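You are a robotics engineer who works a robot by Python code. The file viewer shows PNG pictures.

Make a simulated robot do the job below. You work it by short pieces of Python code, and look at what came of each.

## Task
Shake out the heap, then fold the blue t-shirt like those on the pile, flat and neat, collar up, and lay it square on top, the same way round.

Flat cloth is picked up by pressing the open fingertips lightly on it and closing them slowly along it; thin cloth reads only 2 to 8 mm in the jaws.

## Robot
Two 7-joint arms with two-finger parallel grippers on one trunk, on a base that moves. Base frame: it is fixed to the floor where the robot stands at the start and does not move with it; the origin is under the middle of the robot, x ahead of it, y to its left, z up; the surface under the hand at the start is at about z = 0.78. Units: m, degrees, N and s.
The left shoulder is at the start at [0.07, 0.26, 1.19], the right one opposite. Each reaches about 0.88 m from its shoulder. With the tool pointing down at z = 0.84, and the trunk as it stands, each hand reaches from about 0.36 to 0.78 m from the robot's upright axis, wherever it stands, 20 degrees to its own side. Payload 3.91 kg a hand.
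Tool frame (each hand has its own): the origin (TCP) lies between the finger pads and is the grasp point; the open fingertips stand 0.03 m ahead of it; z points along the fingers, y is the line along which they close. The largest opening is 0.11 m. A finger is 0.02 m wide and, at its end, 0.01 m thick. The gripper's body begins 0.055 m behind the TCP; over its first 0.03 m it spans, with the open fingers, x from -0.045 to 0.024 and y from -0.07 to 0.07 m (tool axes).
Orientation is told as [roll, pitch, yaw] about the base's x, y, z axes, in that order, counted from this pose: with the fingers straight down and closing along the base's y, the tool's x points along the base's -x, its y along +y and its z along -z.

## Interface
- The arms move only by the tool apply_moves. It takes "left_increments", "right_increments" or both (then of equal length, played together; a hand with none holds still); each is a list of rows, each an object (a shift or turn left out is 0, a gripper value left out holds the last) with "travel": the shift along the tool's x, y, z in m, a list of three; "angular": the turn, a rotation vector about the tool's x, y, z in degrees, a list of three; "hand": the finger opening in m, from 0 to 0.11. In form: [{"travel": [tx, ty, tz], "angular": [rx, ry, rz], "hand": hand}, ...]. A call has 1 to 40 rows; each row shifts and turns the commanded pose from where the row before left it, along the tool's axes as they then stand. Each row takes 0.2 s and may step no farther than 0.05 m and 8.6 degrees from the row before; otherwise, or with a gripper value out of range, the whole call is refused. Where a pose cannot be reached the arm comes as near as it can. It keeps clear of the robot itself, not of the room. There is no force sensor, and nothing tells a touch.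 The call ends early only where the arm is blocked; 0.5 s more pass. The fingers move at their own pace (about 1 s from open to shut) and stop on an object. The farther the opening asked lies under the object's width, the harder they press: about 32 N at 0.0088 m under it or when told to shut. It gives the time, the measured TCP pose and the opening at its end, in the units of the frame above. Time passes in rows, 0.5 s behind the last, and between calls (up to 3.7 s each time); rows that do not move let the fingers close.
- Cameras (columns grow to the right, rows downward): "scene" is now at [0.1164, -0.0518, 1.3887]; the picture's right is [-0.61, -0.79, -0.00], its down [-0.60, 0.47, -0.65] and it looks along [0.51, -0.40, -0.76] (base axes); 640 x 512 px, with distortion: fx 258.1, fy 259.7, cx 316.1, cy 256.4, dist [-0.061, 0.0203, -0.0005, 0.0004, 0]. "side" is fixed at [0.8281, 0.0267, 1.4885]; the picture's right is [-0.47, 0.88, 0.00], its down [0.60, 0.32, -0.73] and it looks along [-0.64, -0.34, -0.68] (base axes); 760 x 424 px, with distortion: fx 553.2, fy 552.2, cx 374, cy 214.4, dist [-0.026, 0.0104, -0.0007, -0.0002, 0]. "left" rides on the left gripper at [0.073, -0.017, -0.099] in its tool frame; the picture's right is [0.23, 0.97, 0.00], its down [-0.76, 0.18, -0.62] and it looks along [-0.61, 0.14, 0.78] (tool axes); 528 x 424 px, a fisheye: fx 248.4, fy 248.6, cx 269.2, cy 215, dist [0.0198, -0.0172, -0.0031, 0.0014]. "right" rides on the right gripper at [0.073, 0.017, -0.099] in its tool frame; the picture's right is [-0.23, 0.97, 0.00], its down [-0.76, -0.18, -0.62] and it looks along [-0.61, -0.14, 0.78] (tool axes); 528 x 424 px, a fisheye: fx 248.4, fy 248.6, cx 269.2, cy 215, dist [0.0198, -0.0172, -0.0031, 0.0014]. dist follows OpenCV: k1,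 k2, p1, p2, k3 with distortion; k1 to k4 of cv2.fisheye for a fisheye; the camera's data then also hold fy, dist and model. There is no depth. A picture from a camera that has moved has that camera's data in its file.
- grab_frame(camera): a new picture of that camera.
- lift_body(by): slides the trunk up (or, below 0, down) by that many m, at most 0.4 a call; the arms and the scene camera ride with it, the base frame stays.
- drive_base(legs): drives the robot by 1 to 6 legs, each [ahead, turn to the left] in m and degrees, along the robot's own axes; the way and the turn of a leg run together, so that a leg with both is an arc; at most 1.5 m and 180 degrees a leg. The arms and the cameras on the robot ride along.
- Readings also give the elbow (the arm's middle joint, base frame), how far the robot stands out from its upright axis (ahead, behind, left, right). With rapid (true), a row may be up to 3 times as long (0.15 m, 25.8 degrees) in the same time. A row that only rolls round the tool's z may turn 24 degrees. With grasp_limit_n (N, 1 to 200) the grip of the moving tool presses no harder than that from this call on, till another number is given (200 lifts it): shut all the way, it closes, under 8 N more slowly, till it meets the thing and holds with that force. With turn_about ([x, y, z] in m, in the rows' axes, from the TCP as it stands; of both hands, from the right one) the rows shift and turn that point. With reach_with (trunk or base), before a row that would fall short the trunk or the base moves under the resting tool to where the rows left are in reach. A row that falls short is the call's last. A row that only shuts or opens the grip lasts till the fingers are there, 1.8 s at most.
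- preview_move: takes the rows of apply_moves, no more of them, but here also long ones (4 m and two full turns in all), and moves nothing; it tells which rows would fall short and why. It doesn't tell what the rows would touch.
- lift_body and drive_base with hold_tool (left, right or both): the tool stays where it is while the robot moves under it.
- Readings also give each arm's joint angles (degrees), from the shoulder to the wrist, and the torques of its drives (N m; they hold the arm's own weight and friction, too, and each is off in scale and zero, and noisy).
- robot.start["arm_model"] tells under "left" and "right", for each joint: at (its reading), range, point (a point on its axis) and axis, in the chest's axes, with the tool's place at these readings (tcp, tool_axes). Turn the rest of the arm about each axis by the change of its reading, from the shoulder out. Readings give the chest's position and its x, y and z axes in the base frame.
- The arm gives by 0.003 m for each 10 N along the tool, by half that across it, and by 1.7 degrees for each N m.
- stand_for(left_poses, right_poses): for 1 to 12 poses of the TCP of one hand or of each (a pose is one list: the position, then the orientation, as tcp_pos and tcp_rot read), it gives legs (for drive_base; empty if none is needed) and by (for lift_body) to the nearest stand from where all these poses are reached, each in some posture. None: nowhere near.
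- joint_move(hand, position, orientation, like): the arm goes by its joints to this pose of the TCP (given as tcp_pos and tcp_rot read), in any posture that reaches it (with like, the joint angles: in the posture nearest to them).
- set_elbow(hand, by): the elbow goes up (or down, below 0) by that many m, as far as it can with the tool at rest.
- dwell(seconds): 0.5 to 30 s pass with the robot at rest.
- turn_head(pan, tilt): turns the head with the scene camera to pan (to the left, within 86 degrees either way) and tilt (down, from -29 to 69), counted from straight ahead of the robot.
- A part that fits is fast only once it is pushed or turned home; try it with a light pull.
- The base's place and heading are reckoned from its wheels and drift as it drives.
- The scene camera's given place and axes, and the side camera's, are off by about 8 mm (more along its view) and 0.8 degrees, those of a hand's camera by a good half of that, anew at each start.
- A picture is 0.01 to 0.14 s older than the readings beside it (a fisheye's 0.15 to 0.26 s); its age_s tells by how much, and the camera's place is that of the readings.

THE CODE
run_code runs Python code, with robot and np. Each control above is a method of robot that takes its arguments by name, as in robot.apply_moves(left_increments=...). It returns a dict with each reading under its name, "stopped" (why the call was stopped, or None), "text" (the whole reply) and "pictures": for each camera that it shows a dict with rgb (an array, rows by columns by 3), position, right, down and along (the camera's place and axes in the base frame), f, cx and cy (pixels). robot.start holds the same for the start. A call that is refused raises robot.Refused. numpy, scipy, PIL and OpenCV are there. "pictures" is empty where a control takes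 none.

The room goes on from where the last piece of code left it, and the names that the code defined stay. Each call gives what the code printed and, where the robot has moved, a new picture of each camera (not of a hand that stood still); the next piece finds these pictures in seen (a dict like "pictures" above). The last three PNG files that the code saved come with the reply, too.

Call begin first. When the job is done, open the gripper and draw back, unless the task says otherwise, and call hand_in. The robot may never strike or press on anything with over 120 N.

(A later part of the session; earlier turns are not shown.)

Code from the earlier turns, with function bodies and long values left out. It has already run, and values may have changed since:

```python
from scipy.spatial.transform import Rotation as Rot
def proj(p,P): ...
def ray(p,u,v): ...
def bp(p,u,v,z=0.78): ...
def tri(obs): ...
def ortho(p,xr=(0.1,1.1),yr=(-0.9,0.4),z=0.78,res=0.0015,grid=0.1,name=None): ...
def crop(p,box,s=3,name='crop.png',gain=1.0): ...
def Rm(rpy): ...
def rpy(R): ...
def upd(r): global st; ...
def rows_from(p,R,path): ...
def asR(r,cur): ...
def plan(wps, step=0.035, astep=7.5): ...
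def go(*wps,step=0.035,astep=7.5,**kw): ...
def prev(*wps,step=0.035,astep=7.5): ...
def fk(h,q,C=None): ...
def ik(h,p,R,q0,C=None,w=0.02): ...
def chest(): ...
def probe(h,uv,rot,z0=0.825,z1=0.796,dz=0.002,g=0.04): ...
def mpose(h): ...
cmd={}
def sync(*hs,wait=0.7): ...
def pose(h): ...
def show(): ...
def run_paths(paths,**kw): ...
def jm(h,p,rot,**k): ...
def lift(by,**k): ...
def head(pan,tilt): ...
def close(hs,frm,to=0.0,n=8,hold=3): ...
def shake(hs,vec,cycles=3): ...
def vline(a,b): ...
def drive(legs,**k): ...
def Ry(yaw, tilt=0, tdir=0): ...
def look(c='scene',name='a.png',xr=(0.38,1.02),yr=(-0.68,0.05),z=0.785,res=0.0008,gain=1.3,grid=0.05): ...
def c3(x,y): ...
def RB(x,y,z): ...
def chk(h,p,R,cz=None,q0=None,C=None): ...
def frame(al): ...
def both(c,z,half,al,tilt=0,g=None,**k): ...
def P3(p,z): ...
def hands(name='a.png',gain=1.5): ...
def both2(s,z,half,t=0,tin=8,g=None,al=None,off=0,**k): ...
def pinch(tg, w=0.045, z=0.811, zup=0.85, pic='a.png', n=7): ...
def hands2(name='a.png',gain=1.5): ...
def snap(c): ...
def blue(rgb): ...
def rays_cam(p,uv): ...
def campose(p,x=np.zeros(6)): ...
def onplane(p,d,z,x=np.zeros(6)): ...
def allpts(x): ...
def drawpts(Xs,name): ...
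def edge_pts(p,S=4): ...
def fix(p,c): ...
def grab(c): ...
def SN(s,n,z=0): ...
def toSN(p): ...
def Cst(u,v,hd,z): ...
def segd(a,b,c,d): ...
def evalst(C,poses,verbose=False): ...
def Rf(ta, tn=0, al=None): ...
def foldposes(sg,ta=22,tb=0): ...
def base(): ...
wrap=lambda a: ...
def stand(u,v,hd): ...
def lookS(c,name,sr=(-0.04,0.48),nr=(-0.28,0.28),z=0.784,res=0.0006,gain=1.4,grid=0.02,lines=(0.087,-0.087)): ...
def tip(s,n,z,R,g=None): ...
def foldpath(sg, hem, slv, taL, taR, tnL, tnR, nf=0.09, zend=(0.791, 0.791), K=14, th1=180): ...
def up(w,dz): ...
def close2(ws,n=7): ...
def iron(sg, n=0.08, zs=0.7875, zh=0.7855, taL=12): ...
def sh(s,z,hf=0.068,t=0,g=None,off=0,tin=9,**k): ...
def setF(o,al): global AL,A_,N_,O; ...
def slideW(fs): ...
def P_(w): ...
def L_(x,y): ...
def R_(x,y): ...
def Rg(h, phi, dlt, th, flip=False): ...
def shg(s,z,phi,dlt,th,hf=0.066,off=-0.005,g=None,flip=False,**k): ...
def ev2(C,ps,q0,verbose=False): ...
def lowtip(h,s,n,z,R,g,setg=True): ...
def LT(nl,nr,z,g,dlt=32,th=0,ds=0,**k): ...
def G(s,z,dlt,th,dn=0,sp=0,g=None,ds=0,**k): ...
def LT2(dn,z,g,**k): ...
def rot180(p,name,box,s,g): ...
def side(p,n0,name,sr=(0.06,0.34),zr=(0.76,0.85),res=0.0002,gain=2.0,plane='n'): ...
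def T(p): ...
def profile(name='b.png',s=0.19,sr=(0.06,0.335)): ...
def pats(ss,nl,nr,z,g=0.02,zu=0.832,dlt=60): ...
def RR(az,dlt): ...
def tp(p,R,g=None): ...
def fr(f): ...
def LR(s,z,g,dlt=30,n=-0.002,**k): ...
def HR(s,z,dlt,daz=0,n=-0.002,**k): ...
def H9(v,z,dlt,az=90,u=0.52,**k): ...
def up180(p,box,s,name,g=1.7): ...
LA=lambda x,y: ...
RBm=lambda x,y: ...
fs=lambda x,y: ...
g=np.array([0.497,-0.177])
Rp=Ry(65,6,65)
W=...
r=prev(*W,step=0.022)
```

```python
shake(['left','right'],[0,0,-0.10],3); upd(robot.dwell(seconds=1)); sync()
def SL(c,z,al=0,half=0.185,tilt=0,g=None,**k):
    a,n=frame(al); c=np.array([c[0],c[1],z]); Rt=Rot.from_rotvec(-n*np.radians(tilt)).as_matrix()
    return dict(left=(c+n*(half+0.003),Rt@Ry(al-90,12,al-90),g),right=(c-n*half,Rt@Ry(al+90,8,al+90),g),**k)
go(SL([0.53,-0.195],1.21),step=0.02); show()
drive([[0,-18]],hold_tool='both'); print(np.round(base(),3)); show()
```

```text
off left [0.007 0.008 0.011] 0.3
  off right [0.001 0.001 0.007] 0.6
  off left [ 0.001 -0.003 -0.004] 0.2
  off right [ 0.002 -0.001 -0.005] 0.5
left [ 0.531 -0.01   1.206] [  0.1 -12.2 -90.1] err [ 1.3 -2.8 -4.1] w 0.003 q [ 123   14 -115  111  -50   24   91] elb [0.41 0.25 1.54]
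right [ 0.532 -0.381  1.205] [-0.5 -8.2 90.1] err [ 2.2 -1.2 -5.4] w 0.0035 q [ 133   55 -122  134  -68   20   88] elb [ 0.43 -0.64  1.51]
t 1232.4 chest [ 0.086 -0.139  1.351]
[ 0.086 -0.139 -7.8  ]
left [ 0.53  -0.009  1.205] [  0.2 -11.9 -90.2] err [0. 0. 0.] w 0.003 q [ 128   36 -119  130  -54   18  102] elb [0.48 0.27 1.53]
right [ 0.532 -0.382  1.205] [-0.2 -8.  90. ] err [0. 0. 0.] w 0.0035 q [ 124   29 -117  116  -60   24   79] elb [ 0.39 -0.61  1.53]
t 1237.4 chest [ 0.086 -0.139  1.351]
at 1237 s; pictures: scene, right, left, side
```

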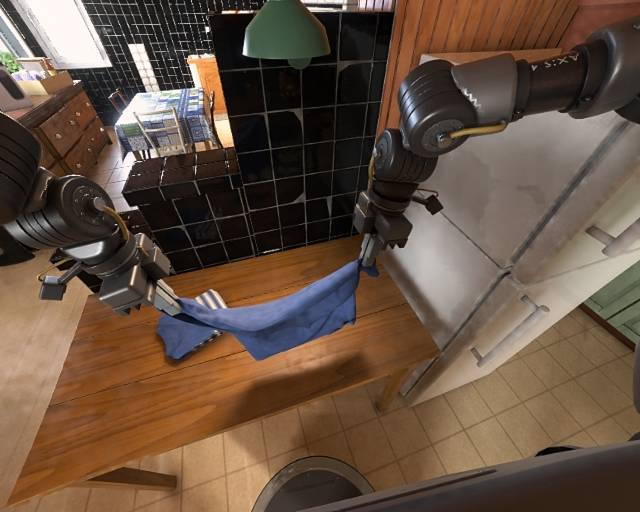

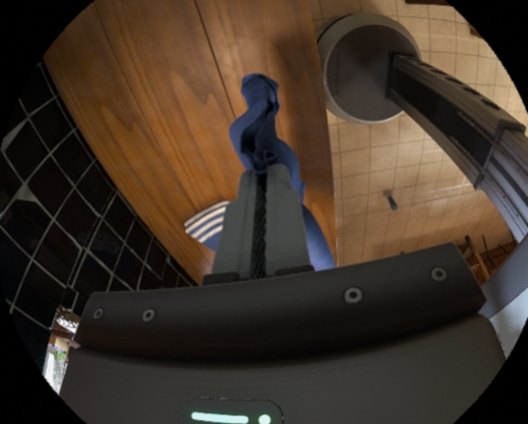

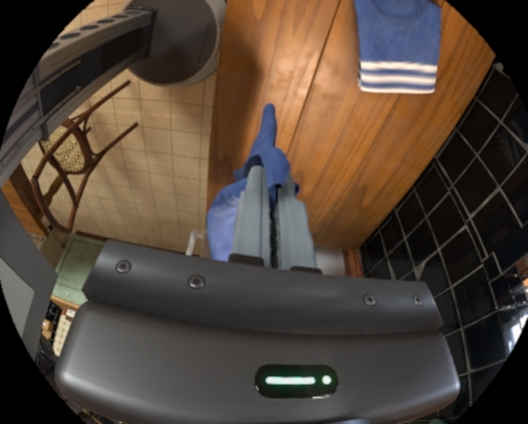

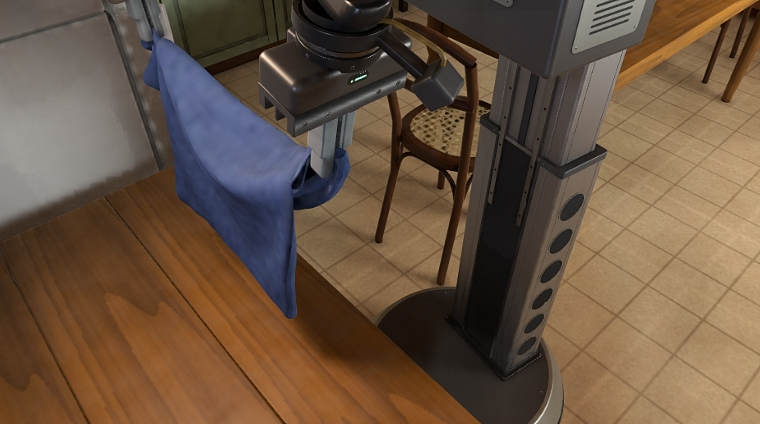

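```python
go(SL([0.475,-0.235],1.21),step=0.015)
drive([[-0.085,0]]); show()
W=[SL([0.385,-0.24],1.20)]
r=prev(*W,SL([0.385,-0.24],1.08),SL([0.48,-0.245],1.08),step=0.014)
if 'short' not in r['text']:
    go(*W,step=0.012); upd(robot.dwell(seconds=1))
    go(SL([0.385,-0.24],1.08),SL([0.48,-0.245],1.08),step=0.014)
    go(SL([0.57,-0.255],1.02),step=0.014); show()
    crop(grab('side'),(60,100,420,424),2.8,'a.png',1.6)
```

```text
left [ 0.388 -0.037  1.212] [  0.2 -11.9 -90.3] err [0. 0. 0.] w 0.003 q [ 129   29 -113  139  -52   15  118] elb [0.4  0.24 1.56]
right [ 0.388 -0.411  1.212] [-0.2 -8.  89.9] err [0. 0. 0.] w 0.0035 q [ 128   39 -117  128  -63   23   81] elb [ 0.26 -0.64  1.53]
t 1242.7 chest [-0.002 -0.127  1.35 ]
every row is in reach
  off right [ 0.004  0.004 -0.002] 0.2
left [ 0.571 -0.067  1.018] [  0.1 -11.9 -89.9] err [ 1.2 -0.1 -1.8] w 0.003 q [ 100   19 -125   93  -46   10   83] elb [0.48 0.17 1.4 ]
right [ 0.574 -0.436  1.018] [-0.2 -8.  89.9] err [ 3.5  3.6 -1.7] w 0.0037 q [  98   23 -124   76  -55   20   49] elb [ 0.37 -0.57  1.38]
t 1252.4 chest [-0.    -0.127  1.352]
at 1253 s; pictures: scene, right, left, side, a.png
```

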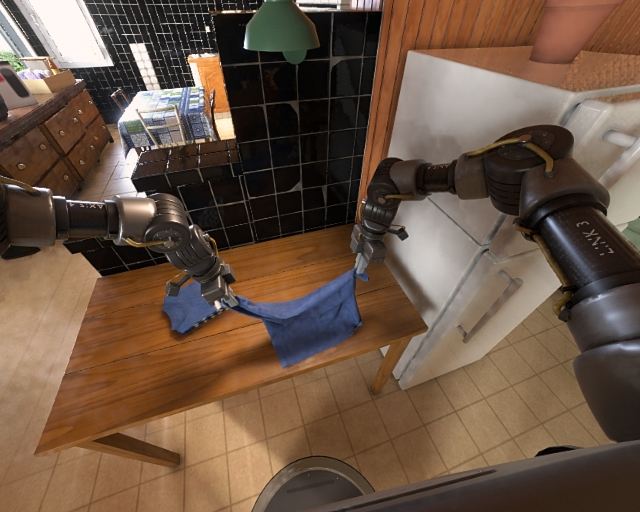

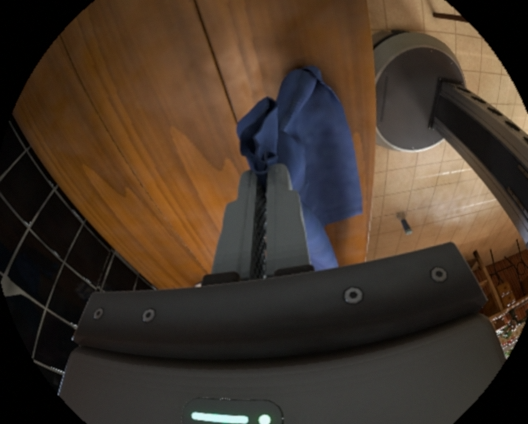

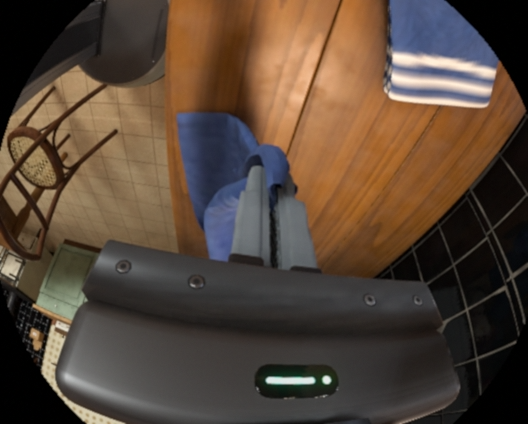

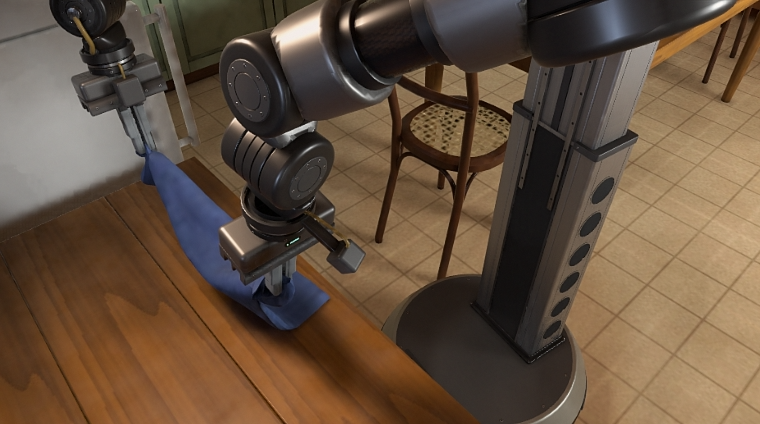

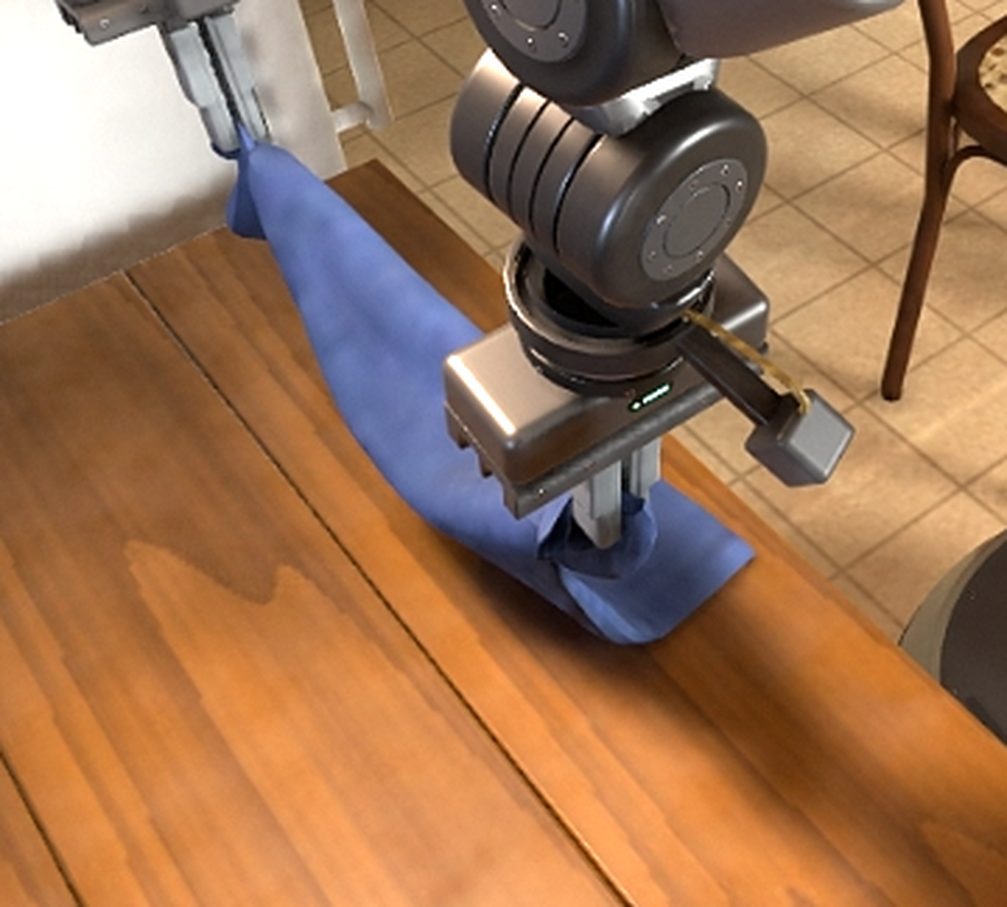

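```python
drive([[0.11,0]],hold_tool='both'); lift(-0.13,hold_tool='both')
W=[SL([0.64,-0.28],0.94,-4),SL([0.71,-0.305],0.86,-7),SL([0.735,-0.312],0.828,-8)]
r=prev(*W,step=0.015)
if 'short' not in r['text']:
    go(*W,step=0.015); show()
    go(dict(left=(None,None,0.04),right=(None,None,0.04),n=4))
    go(SL([0.735,-0.312],0.90,-8,half=0.19),step=0.02)
    go(dict(left=([0.52,-0.15,0.92],[0,0,-95],0.11),right=([0.51,-0.40,0.92],[0,0,85],0.11)))
    head(0,58); upd(robot.dwell(seconds=0.7)); show()
    PL=look('left','a.png',xr=(0.40,0.62),yr=(-0.28,-0.05),res=0.0003,gain=1.4,grid=0.02)
    PR=look('right','b.png',xr=(0.40,0.62),yr=(-0.5,-0.27),res=0.0003,gain=1.7,grid=0.02)
```

```text
every row is in reach
left [ 0.761 -0.127  0.828] [  0.1 -11.7 -97.8] err [-0.3 -1.1 -0.3] w 0.003 q [  88    4 -128   54  -46   25   61] elb [0.59 0.06 1.19]
right [ 0.712 -0.493  0.827] [-0.4 -8.  82.2] err [ 2.5  2.1 -0.6] w 0.0037 q [  88   20 -125   57  -52   23   44] elb [ 0.49 -0.57  1.2 ]
t 1264.8 chest [ 0.109 -0.142  1.227]
left [ 0.516 -0.151  0.921] [ -0.3   0.2 -95. ] err [-3.6 -1.4  1.4] w 0.1095 q [ 102    4 -115  116  -63    1  113] elb [0.58 0.05 1.29]
right [ 0.51  -0.397  0.919] [-0.2 -0.2 85.3] err [-0.2  3.2 -0.6] w 0.1103 q [ 101   28 -117  121  -66   -3   88] elb [ 0.46 -0.61  1.28]
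t 1271.9 chest [ 0.108 -0.142  1.228]
at 1272 s; pictures: scene, right, left, side, a.png, b.png
```

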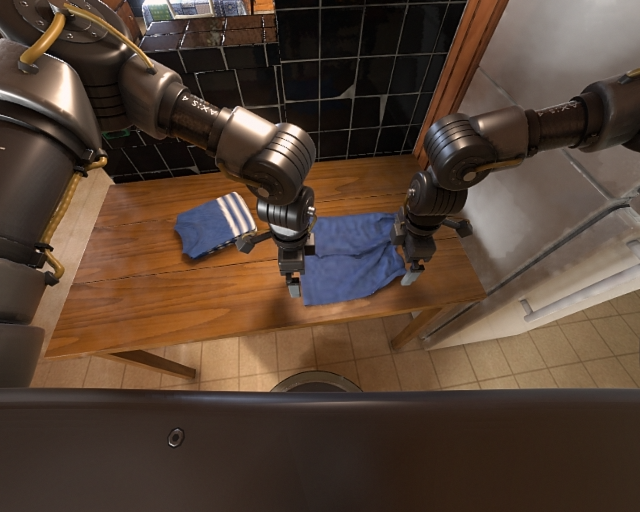

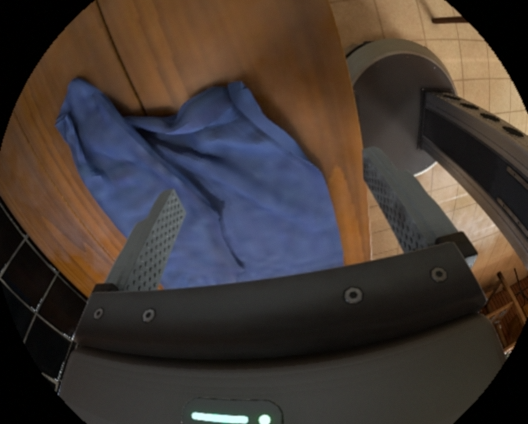

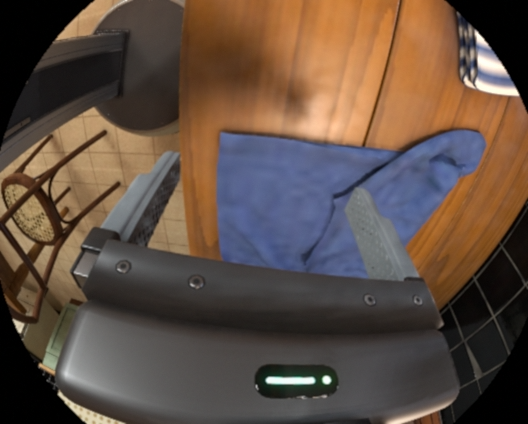

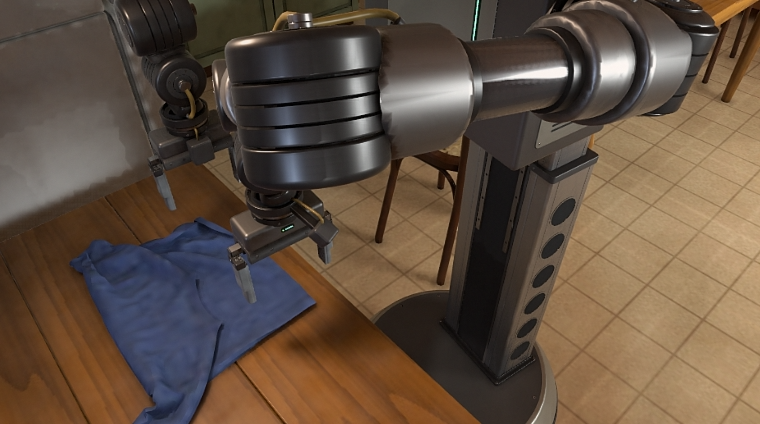

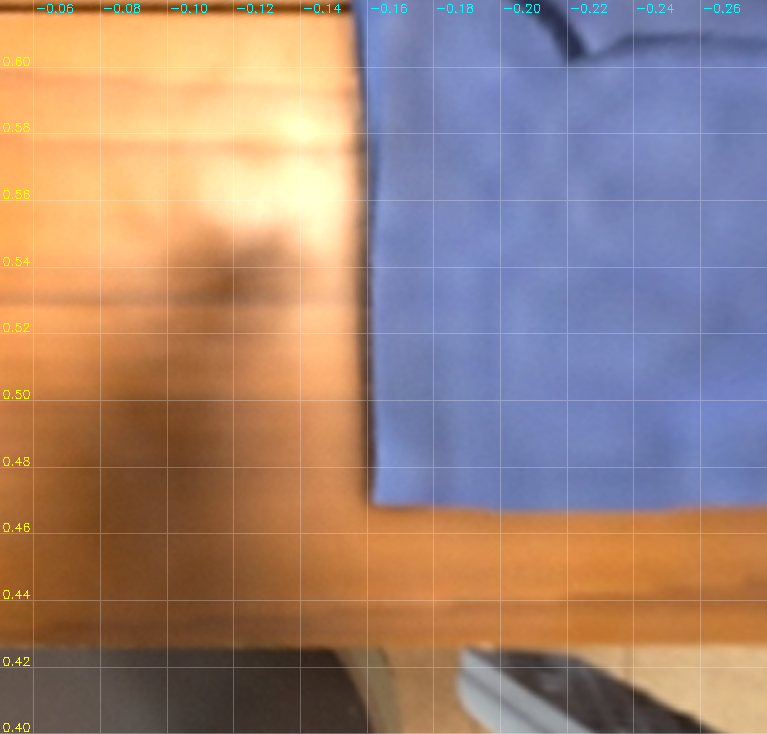

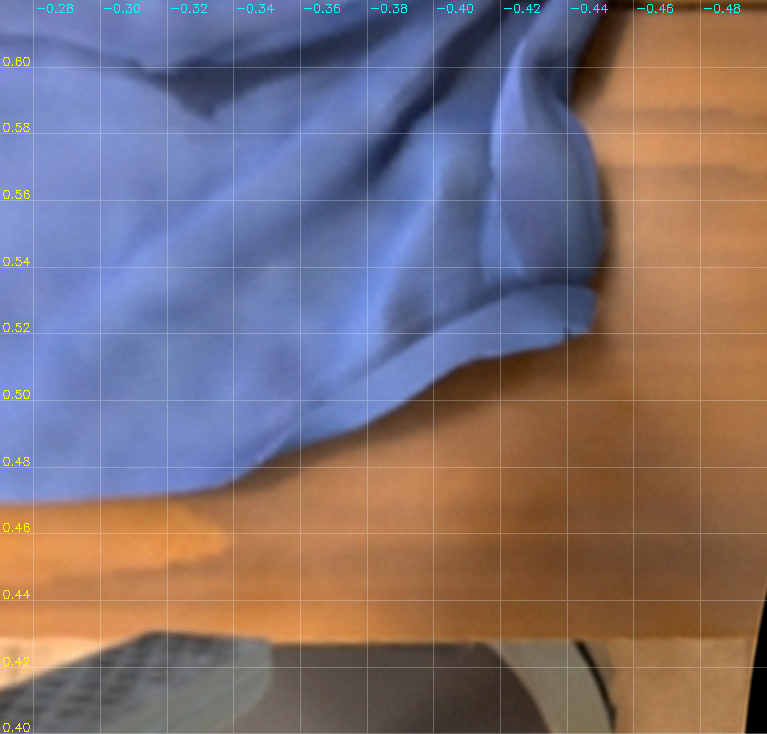

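```python
go(dict(left=([0.55,-0.08,0.95],None),right=([0.51,-0.42,0.86],[0,0,90])))
upd(robot.dwell(seconds=0.7)); V1=grab('right'); crop(V1,(140,40,380,240),4,'a.png',1.9)
W=[dict(right=([0.50,-0.40,0.86],Ry(140,0,0))),dict(right=([0.50,-0.405,0.85],Ry(180,-12,0)))]
r=prev(*W)
if 'short' not in r['text']:
    go(*W); upd(robot.dwell(seconds=0.7)); V2=grab('right'); crop(V2,(140,40,380,240),4,'b.png',1.9); show()
crop(grab('side'),(130,190,270,290),7,'c.png',1.6)
```

```text
every row is in reach
left [ 0.55  -0.082  0.951] [ -0.3   0.2 -95. ] err [-0.3 -1.8  1. ] w 0.1095 q [ 106   15 -116  120  -64    4  105] elb [0.58 0.13 1.32]
right [ 0.5   -0.402  0.851] [  -0.1  -11.9 -179.8] err [-0.3  3.1  0.9] w 0.1103 q [  96   23 -126  109  -60    6  -16] elb [ 0.48 -0.58  1.25]
t 1277.5 chest [ 0.108 -0.142  1.228]
at 1277 s; pictures: scene, right, left, side, a.png, b.png, c.png
```

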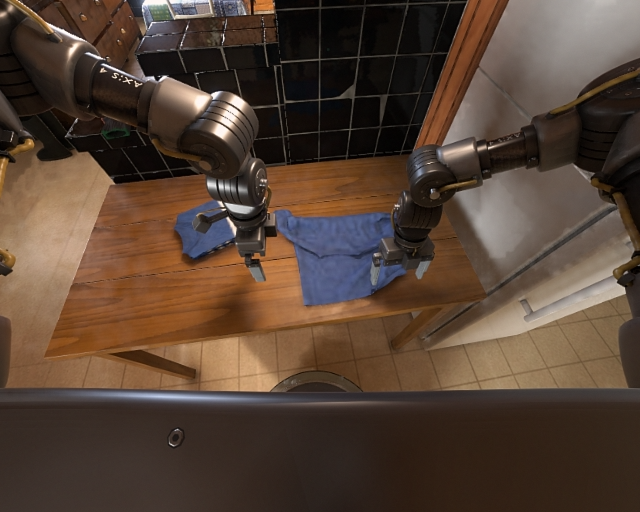

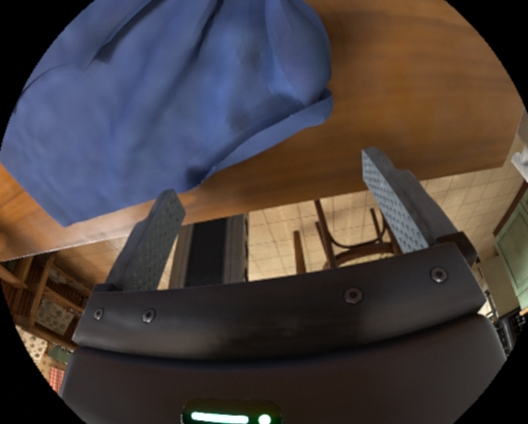

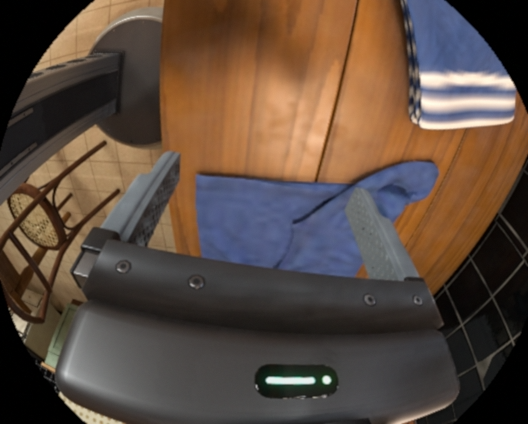

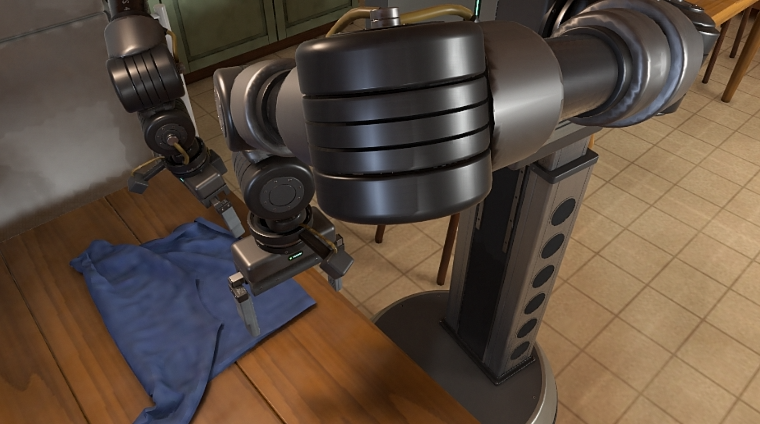

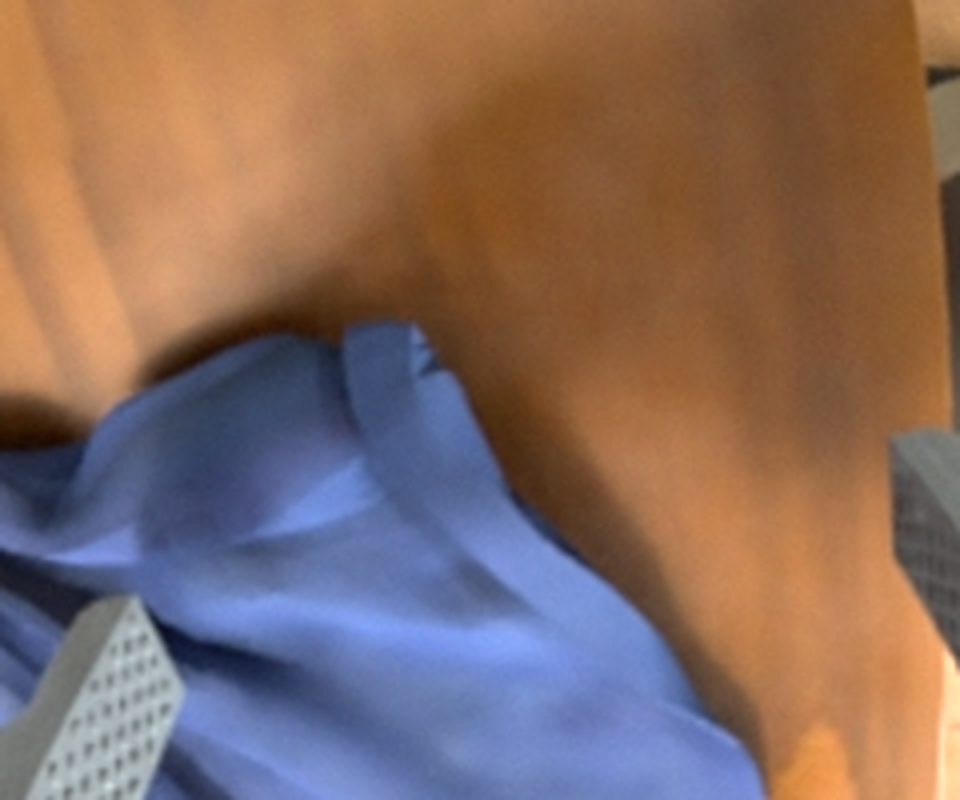

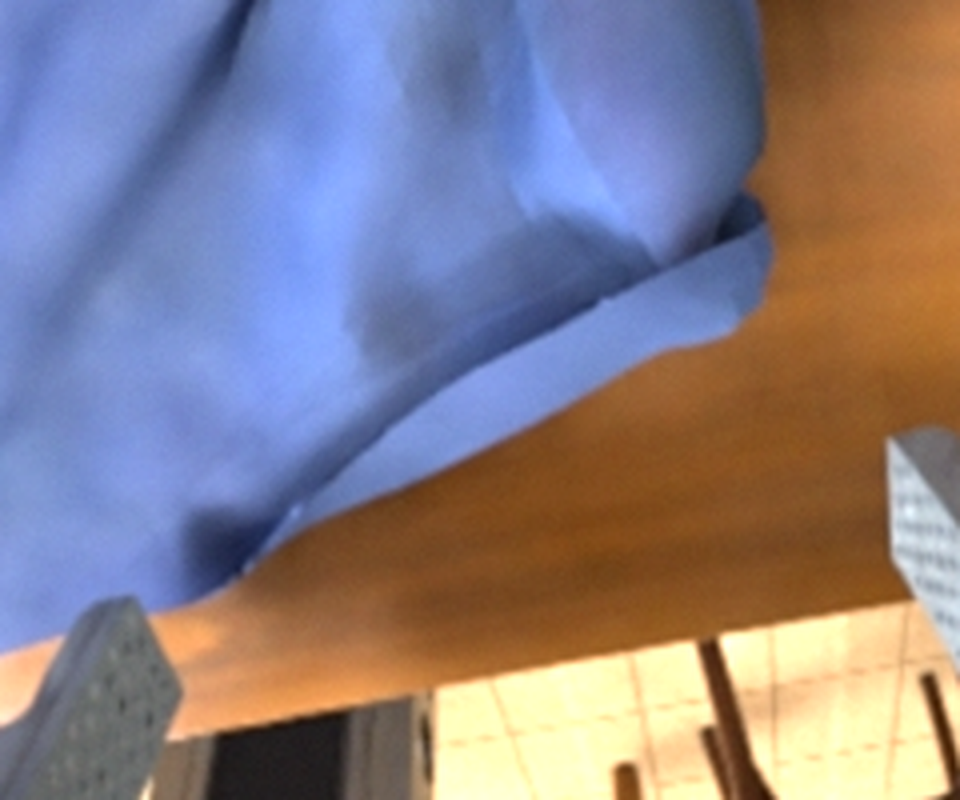

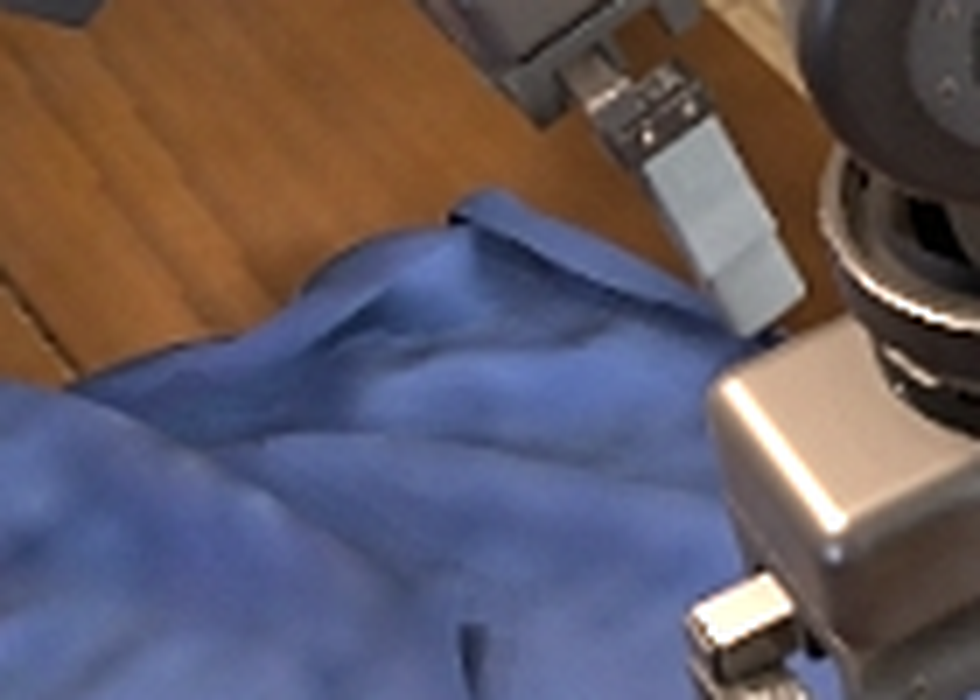

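```python
def span(h,F,az,g,zf,dz,yaw):
    # far fingertip fixed at F, other one g away in direction az and dz higher
    a,n=frame(az); d=g+0.010
    Rt=Rot.from_rotvec(-n*np.arcsin(dz/d)).as_matrix()
    Rr=Rt@Ry(yaw); mid=P3(F,zf)+(Rt@a)*d/2
    return (mid-Rr[:,2]*0.03,Rr,float(g))
F=np.array([0.563,-0.425]); az=195
p_,R_,_=span('right',F,az,0.0,0.7815,0.0005,105)
go(dict(right=(p_+[0,0,0.05],Ry(140),0.0)),dict(right=(p_+[0,0,0.03],R_,0.0)),dict(right=(None,),n=3))
go(dict(right=(p_,R_),step=0.008),dict(right=(None,),n=2)); show()
V1=grab('right'); crop(V1,(140,40,400,260),4,'a.png',1.9)
go(*[dict(right=span('right',F,az,g,0.7812,min(0.0025,0.06*(g+0.01)),105)) for g in np.linspace(0,0.09,13)[1:]],dict(right=(None,),n=2)); show()
V1=grab('right'); crop(V1,(140,40,400,260),4,'b.png',1.9)
```

```text
off right [0.001 0.004 0.003] 0.4
left [ 0.549 -0.081  0.951] [ -0.3   0.2 -95. ] err [-0.8 -1.2  0.6] w 0.1095 q [ 107   16 -116  120  -64    4  105] elb [0.58 0.13 1.32]
right [ 0.561 -0.422  0.815] [  3.   -0.3 105.2] err [1.  4.3 2.9] w 0.0001 q [  89   25 -121   98  -61   -3   49] elb [ 0.47 -0.59  1.2 ]
t 1281.6 chest [ 0.107 -0.143  1.224]
left [ 0.549 -0.081  0.951] [ -0.3   0.2 -95. ] err [-0.5 -1.   0.5] w 0.1095 q [ 107   16 -116  120  -64    4  105] elb [0.58 0.13 1.32]
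right [ 0.517 -0.434  0.815] [  1.1   0.  105.2] err [1.9 3.3 2.5] w 0.0901 q [  89   30 -121  110  -61  -10   54] elb [ 0.45 -0.63  1.2 ]
t 1284.6 chest [ 0.107 -0.143  1.224]
at 1285 s; pictures: scene, right, side, a.png, b.png
```

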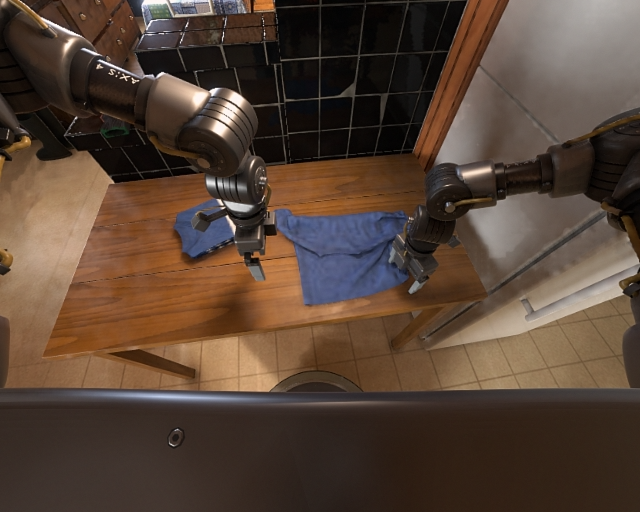

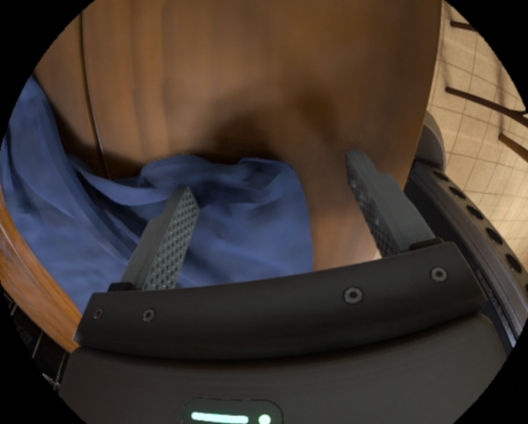

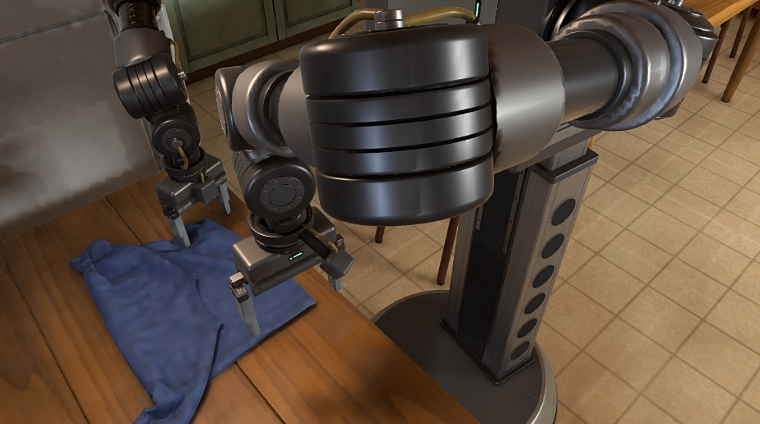

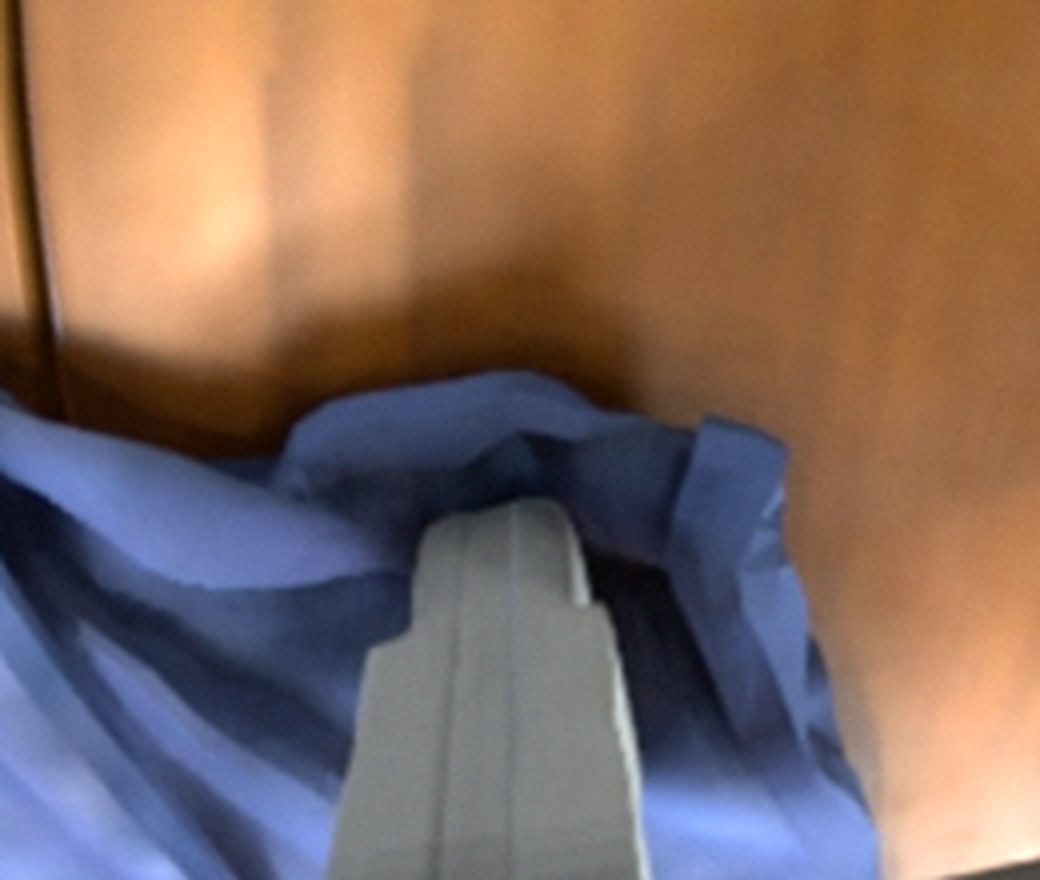

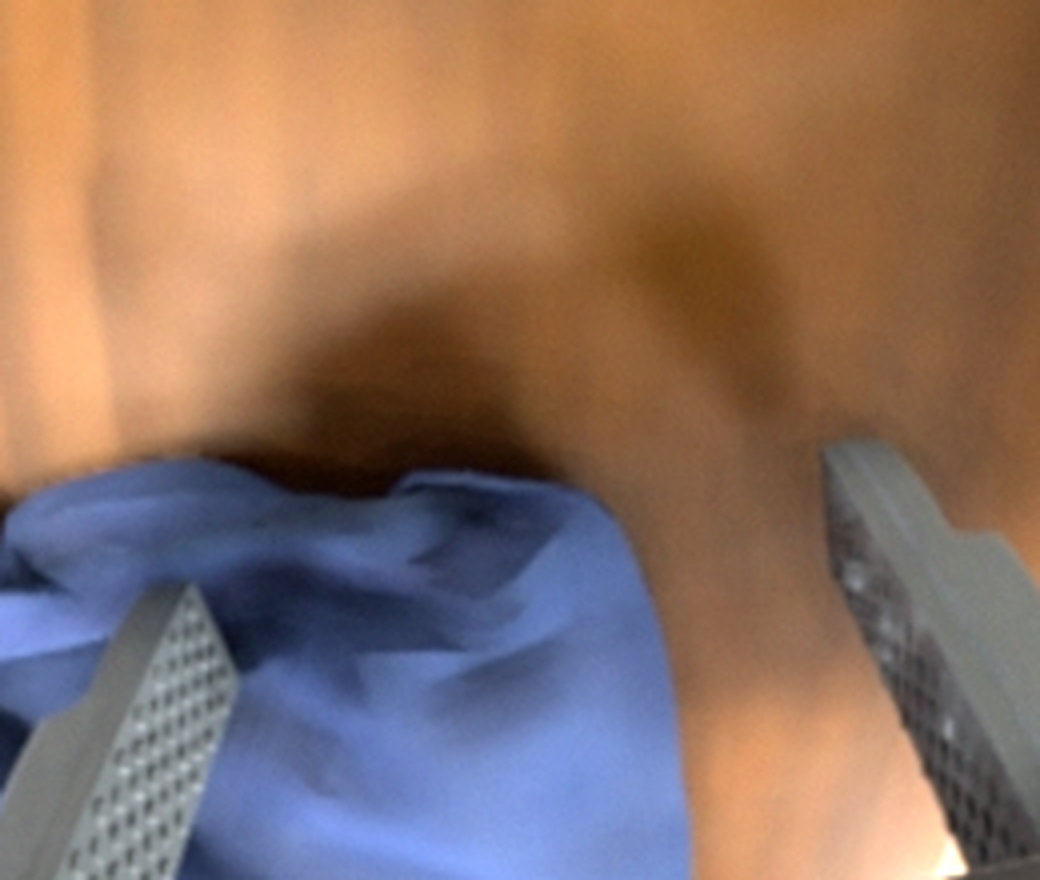

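```python
p_,R_=cmd['right']
go(dict(right=(p_+[0,0,0.03],None)),step=0.012)
F=np.array([0.552,-0.436]); az=203
p_,R_,_=span('right',F,az,0.0,0.781,0.0005,113)
go(dict(right=(p_+[0,0,0.03],R_,0.0)),dict(right=(None,),n=5))
go(dict(right=(p_,R_),step=0.008),dict(right=(None,),n=2))
V1=grab('right'); crop(V1,(140,40,400,260),4,'a.png',1.9)
go(*[dict(right=span('right',F,az,g,0.7805,min(0.0015,0.06*(g+0.01)),113)) for g in np.linspace(0,0.08,13)[1:]],dict(right=(None,),n=2)); show()
p_,R_=cmd['right']
go(dict(right=(p_+[0,0,0.03],None)),dict(right=([0.51,-0.42,0.87],[0,0,90],0.11)),step=0.015)
upd(robot.dwell(seconds=0.7)); V1=grab('right'); crop(V1,(140,40,400,260),4,'b.png',1.9)
look(V1,'c.png',xr=(0.44,0.62),yr=(-0.5,-0.32),res=0.00025,gain=1.7,grid=0.02);
```

```text
off right [ 0.001  0.005 -0.   ] 0.1
left [ 0.549 -0.081  0.951] [ -0.3   0.2 -95. ] err [-0.8 -0.9  0.6] w 0.1095 q [ 107   15 -116  120  -64    4  105] elb [0.58 0.13 1.32]
right [ 0.513 -0.451  0.813] [  0.4  -0.1 113.1] err [2.1 2.2 1.6] w 0.08 q [  90   32 -124  110  -58  -11   44] elb [ 0.45 -0.63  1.21]
t 1291.4 chest [ 0.107 -0.142  1.225]
at 1294 s; pictures: scene, right, side, a.png, b.png, c.png
```

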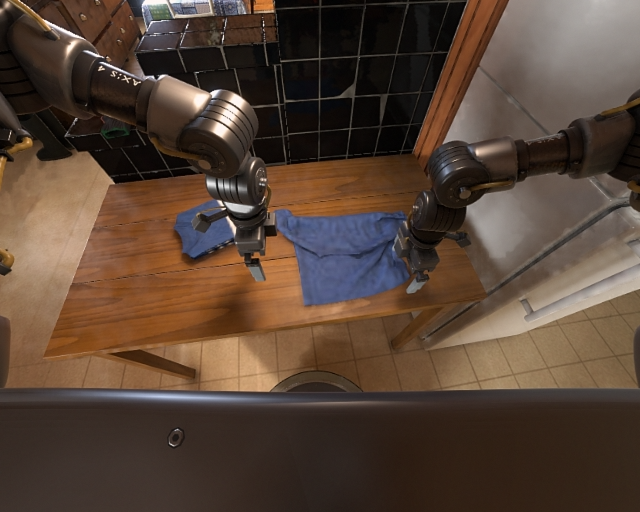

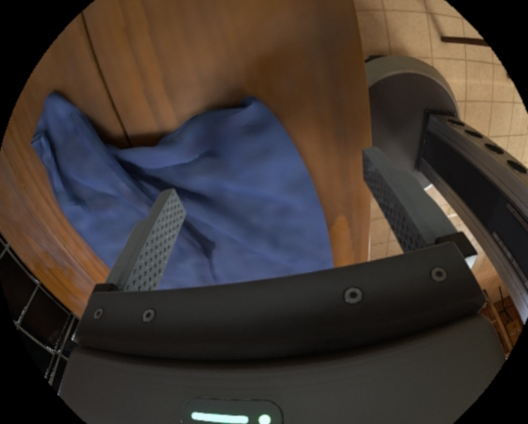

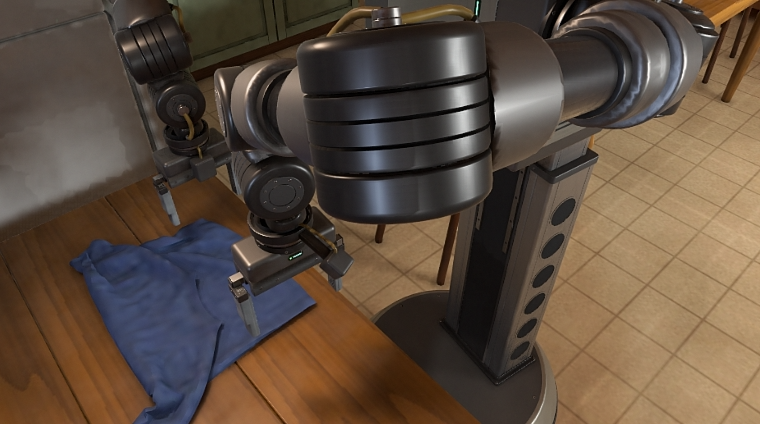

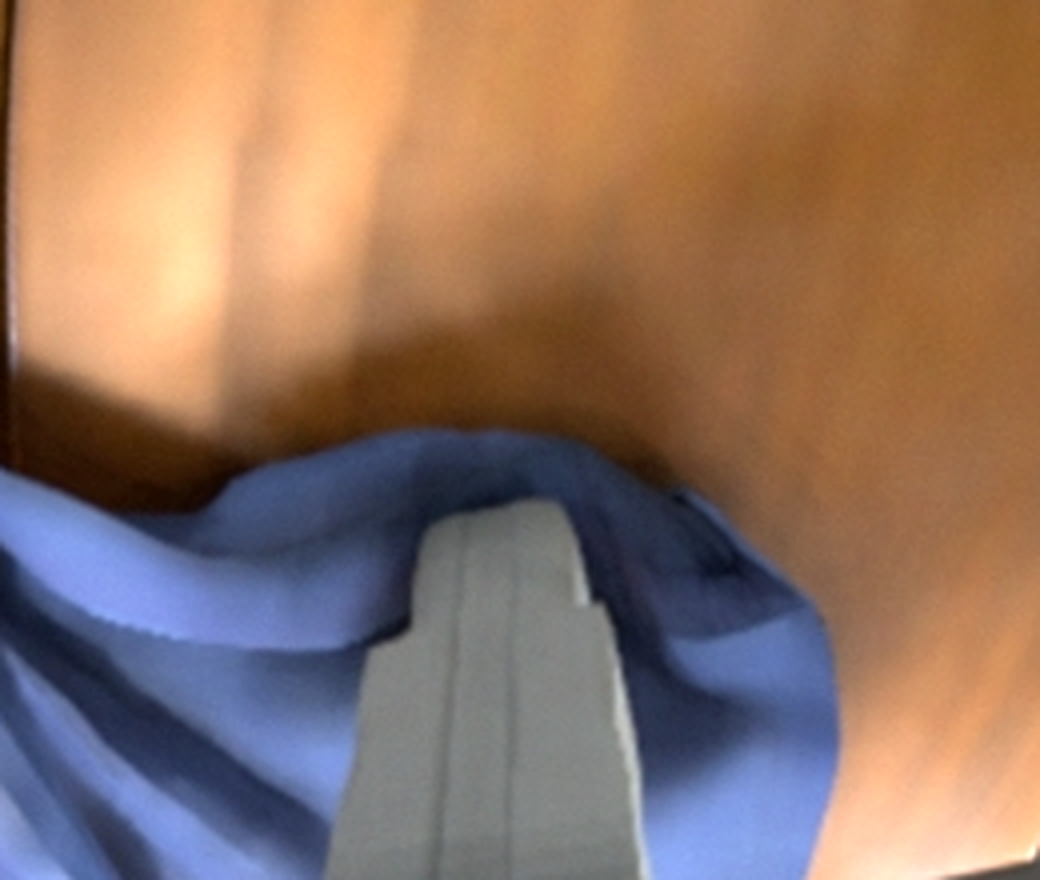

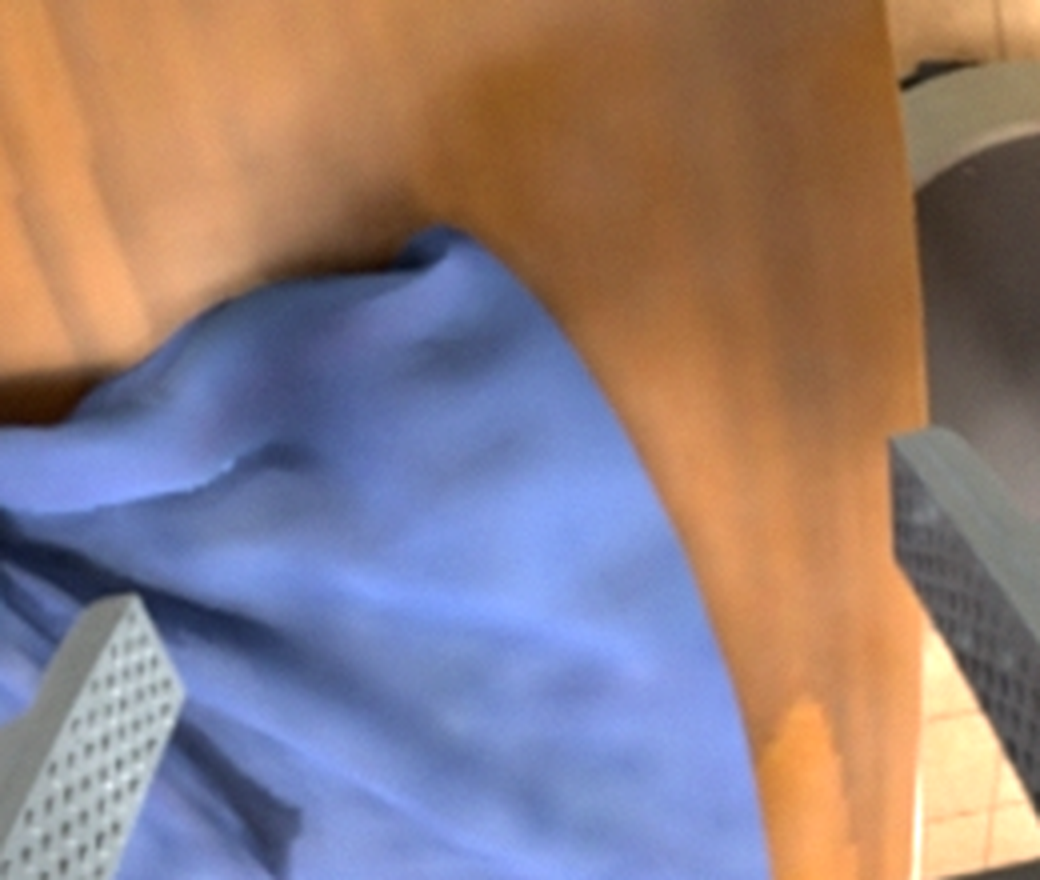

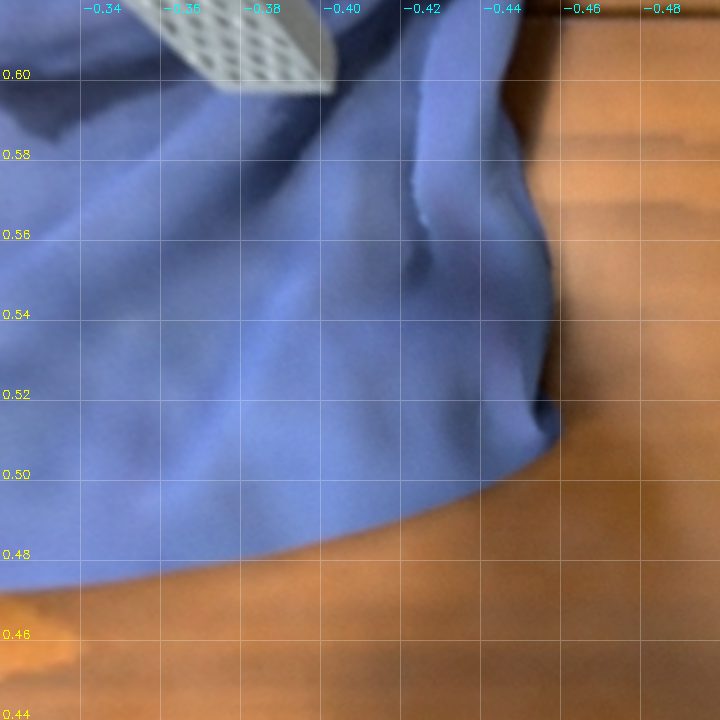

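```python
gl=np.array([0.488,-0.178]); gr=np.array([0.521,-0.434])
pinch({'left':(gl,[0,0,-90]),'right':(gr,[0,0,105])},w=0.042,z=0.811)
h2=np.linalg.norm(gl-gr)/2; print(h2)
go(dict(left=(P3(gl+[0.015,0],0.87),),right=(P3(gr+[0.015,0],0.87),)),step=0.015); show(); hands('b.png');
```

```text
left [ 0.487 -0.176  0.812] [  0.1  -0.1 -89.9] err [-0.5  2.3  1.4] w 0.0422 q [  86   -3 -121  105  -60  -11  114] elb [0.58 0.01 1.2 ]
right [ 0.52  -0.43   0.813] [ -0.2  -0.2 104.8] err [-1.3  3.8  1.8] w 0.0423 q [  87   30 -121  108  -59  -12   52] elb [ 0.46 -0.62  1.2 ]
t 1297.8 chest [ 0.107 -0.141  1.236]
widths [0.0073, 0.0081]
0.12905909499140306
left [ 0.503 -0.177  0.868] [ -0.3   0.4 -89.9] err [ 0.   1.4 -1.9] w 0.0037 q [  93   -2 -116  108  -64   -5  116] elb [0.58 0.02 1.24]
right [ 0.535 -0.432  0.872] [  0.2  -0.1 104.8] err [-0.7  1.6  1.9] w 0.004 q [  93   31 -118  111  -64   -6   55] elb [ 0.45 -0.63  1.24]
t 1307.6 chest [ 0.107 -0.143  1.237]
at 1308 s; pictures: scene, right, left, side, a.png, b.png
```

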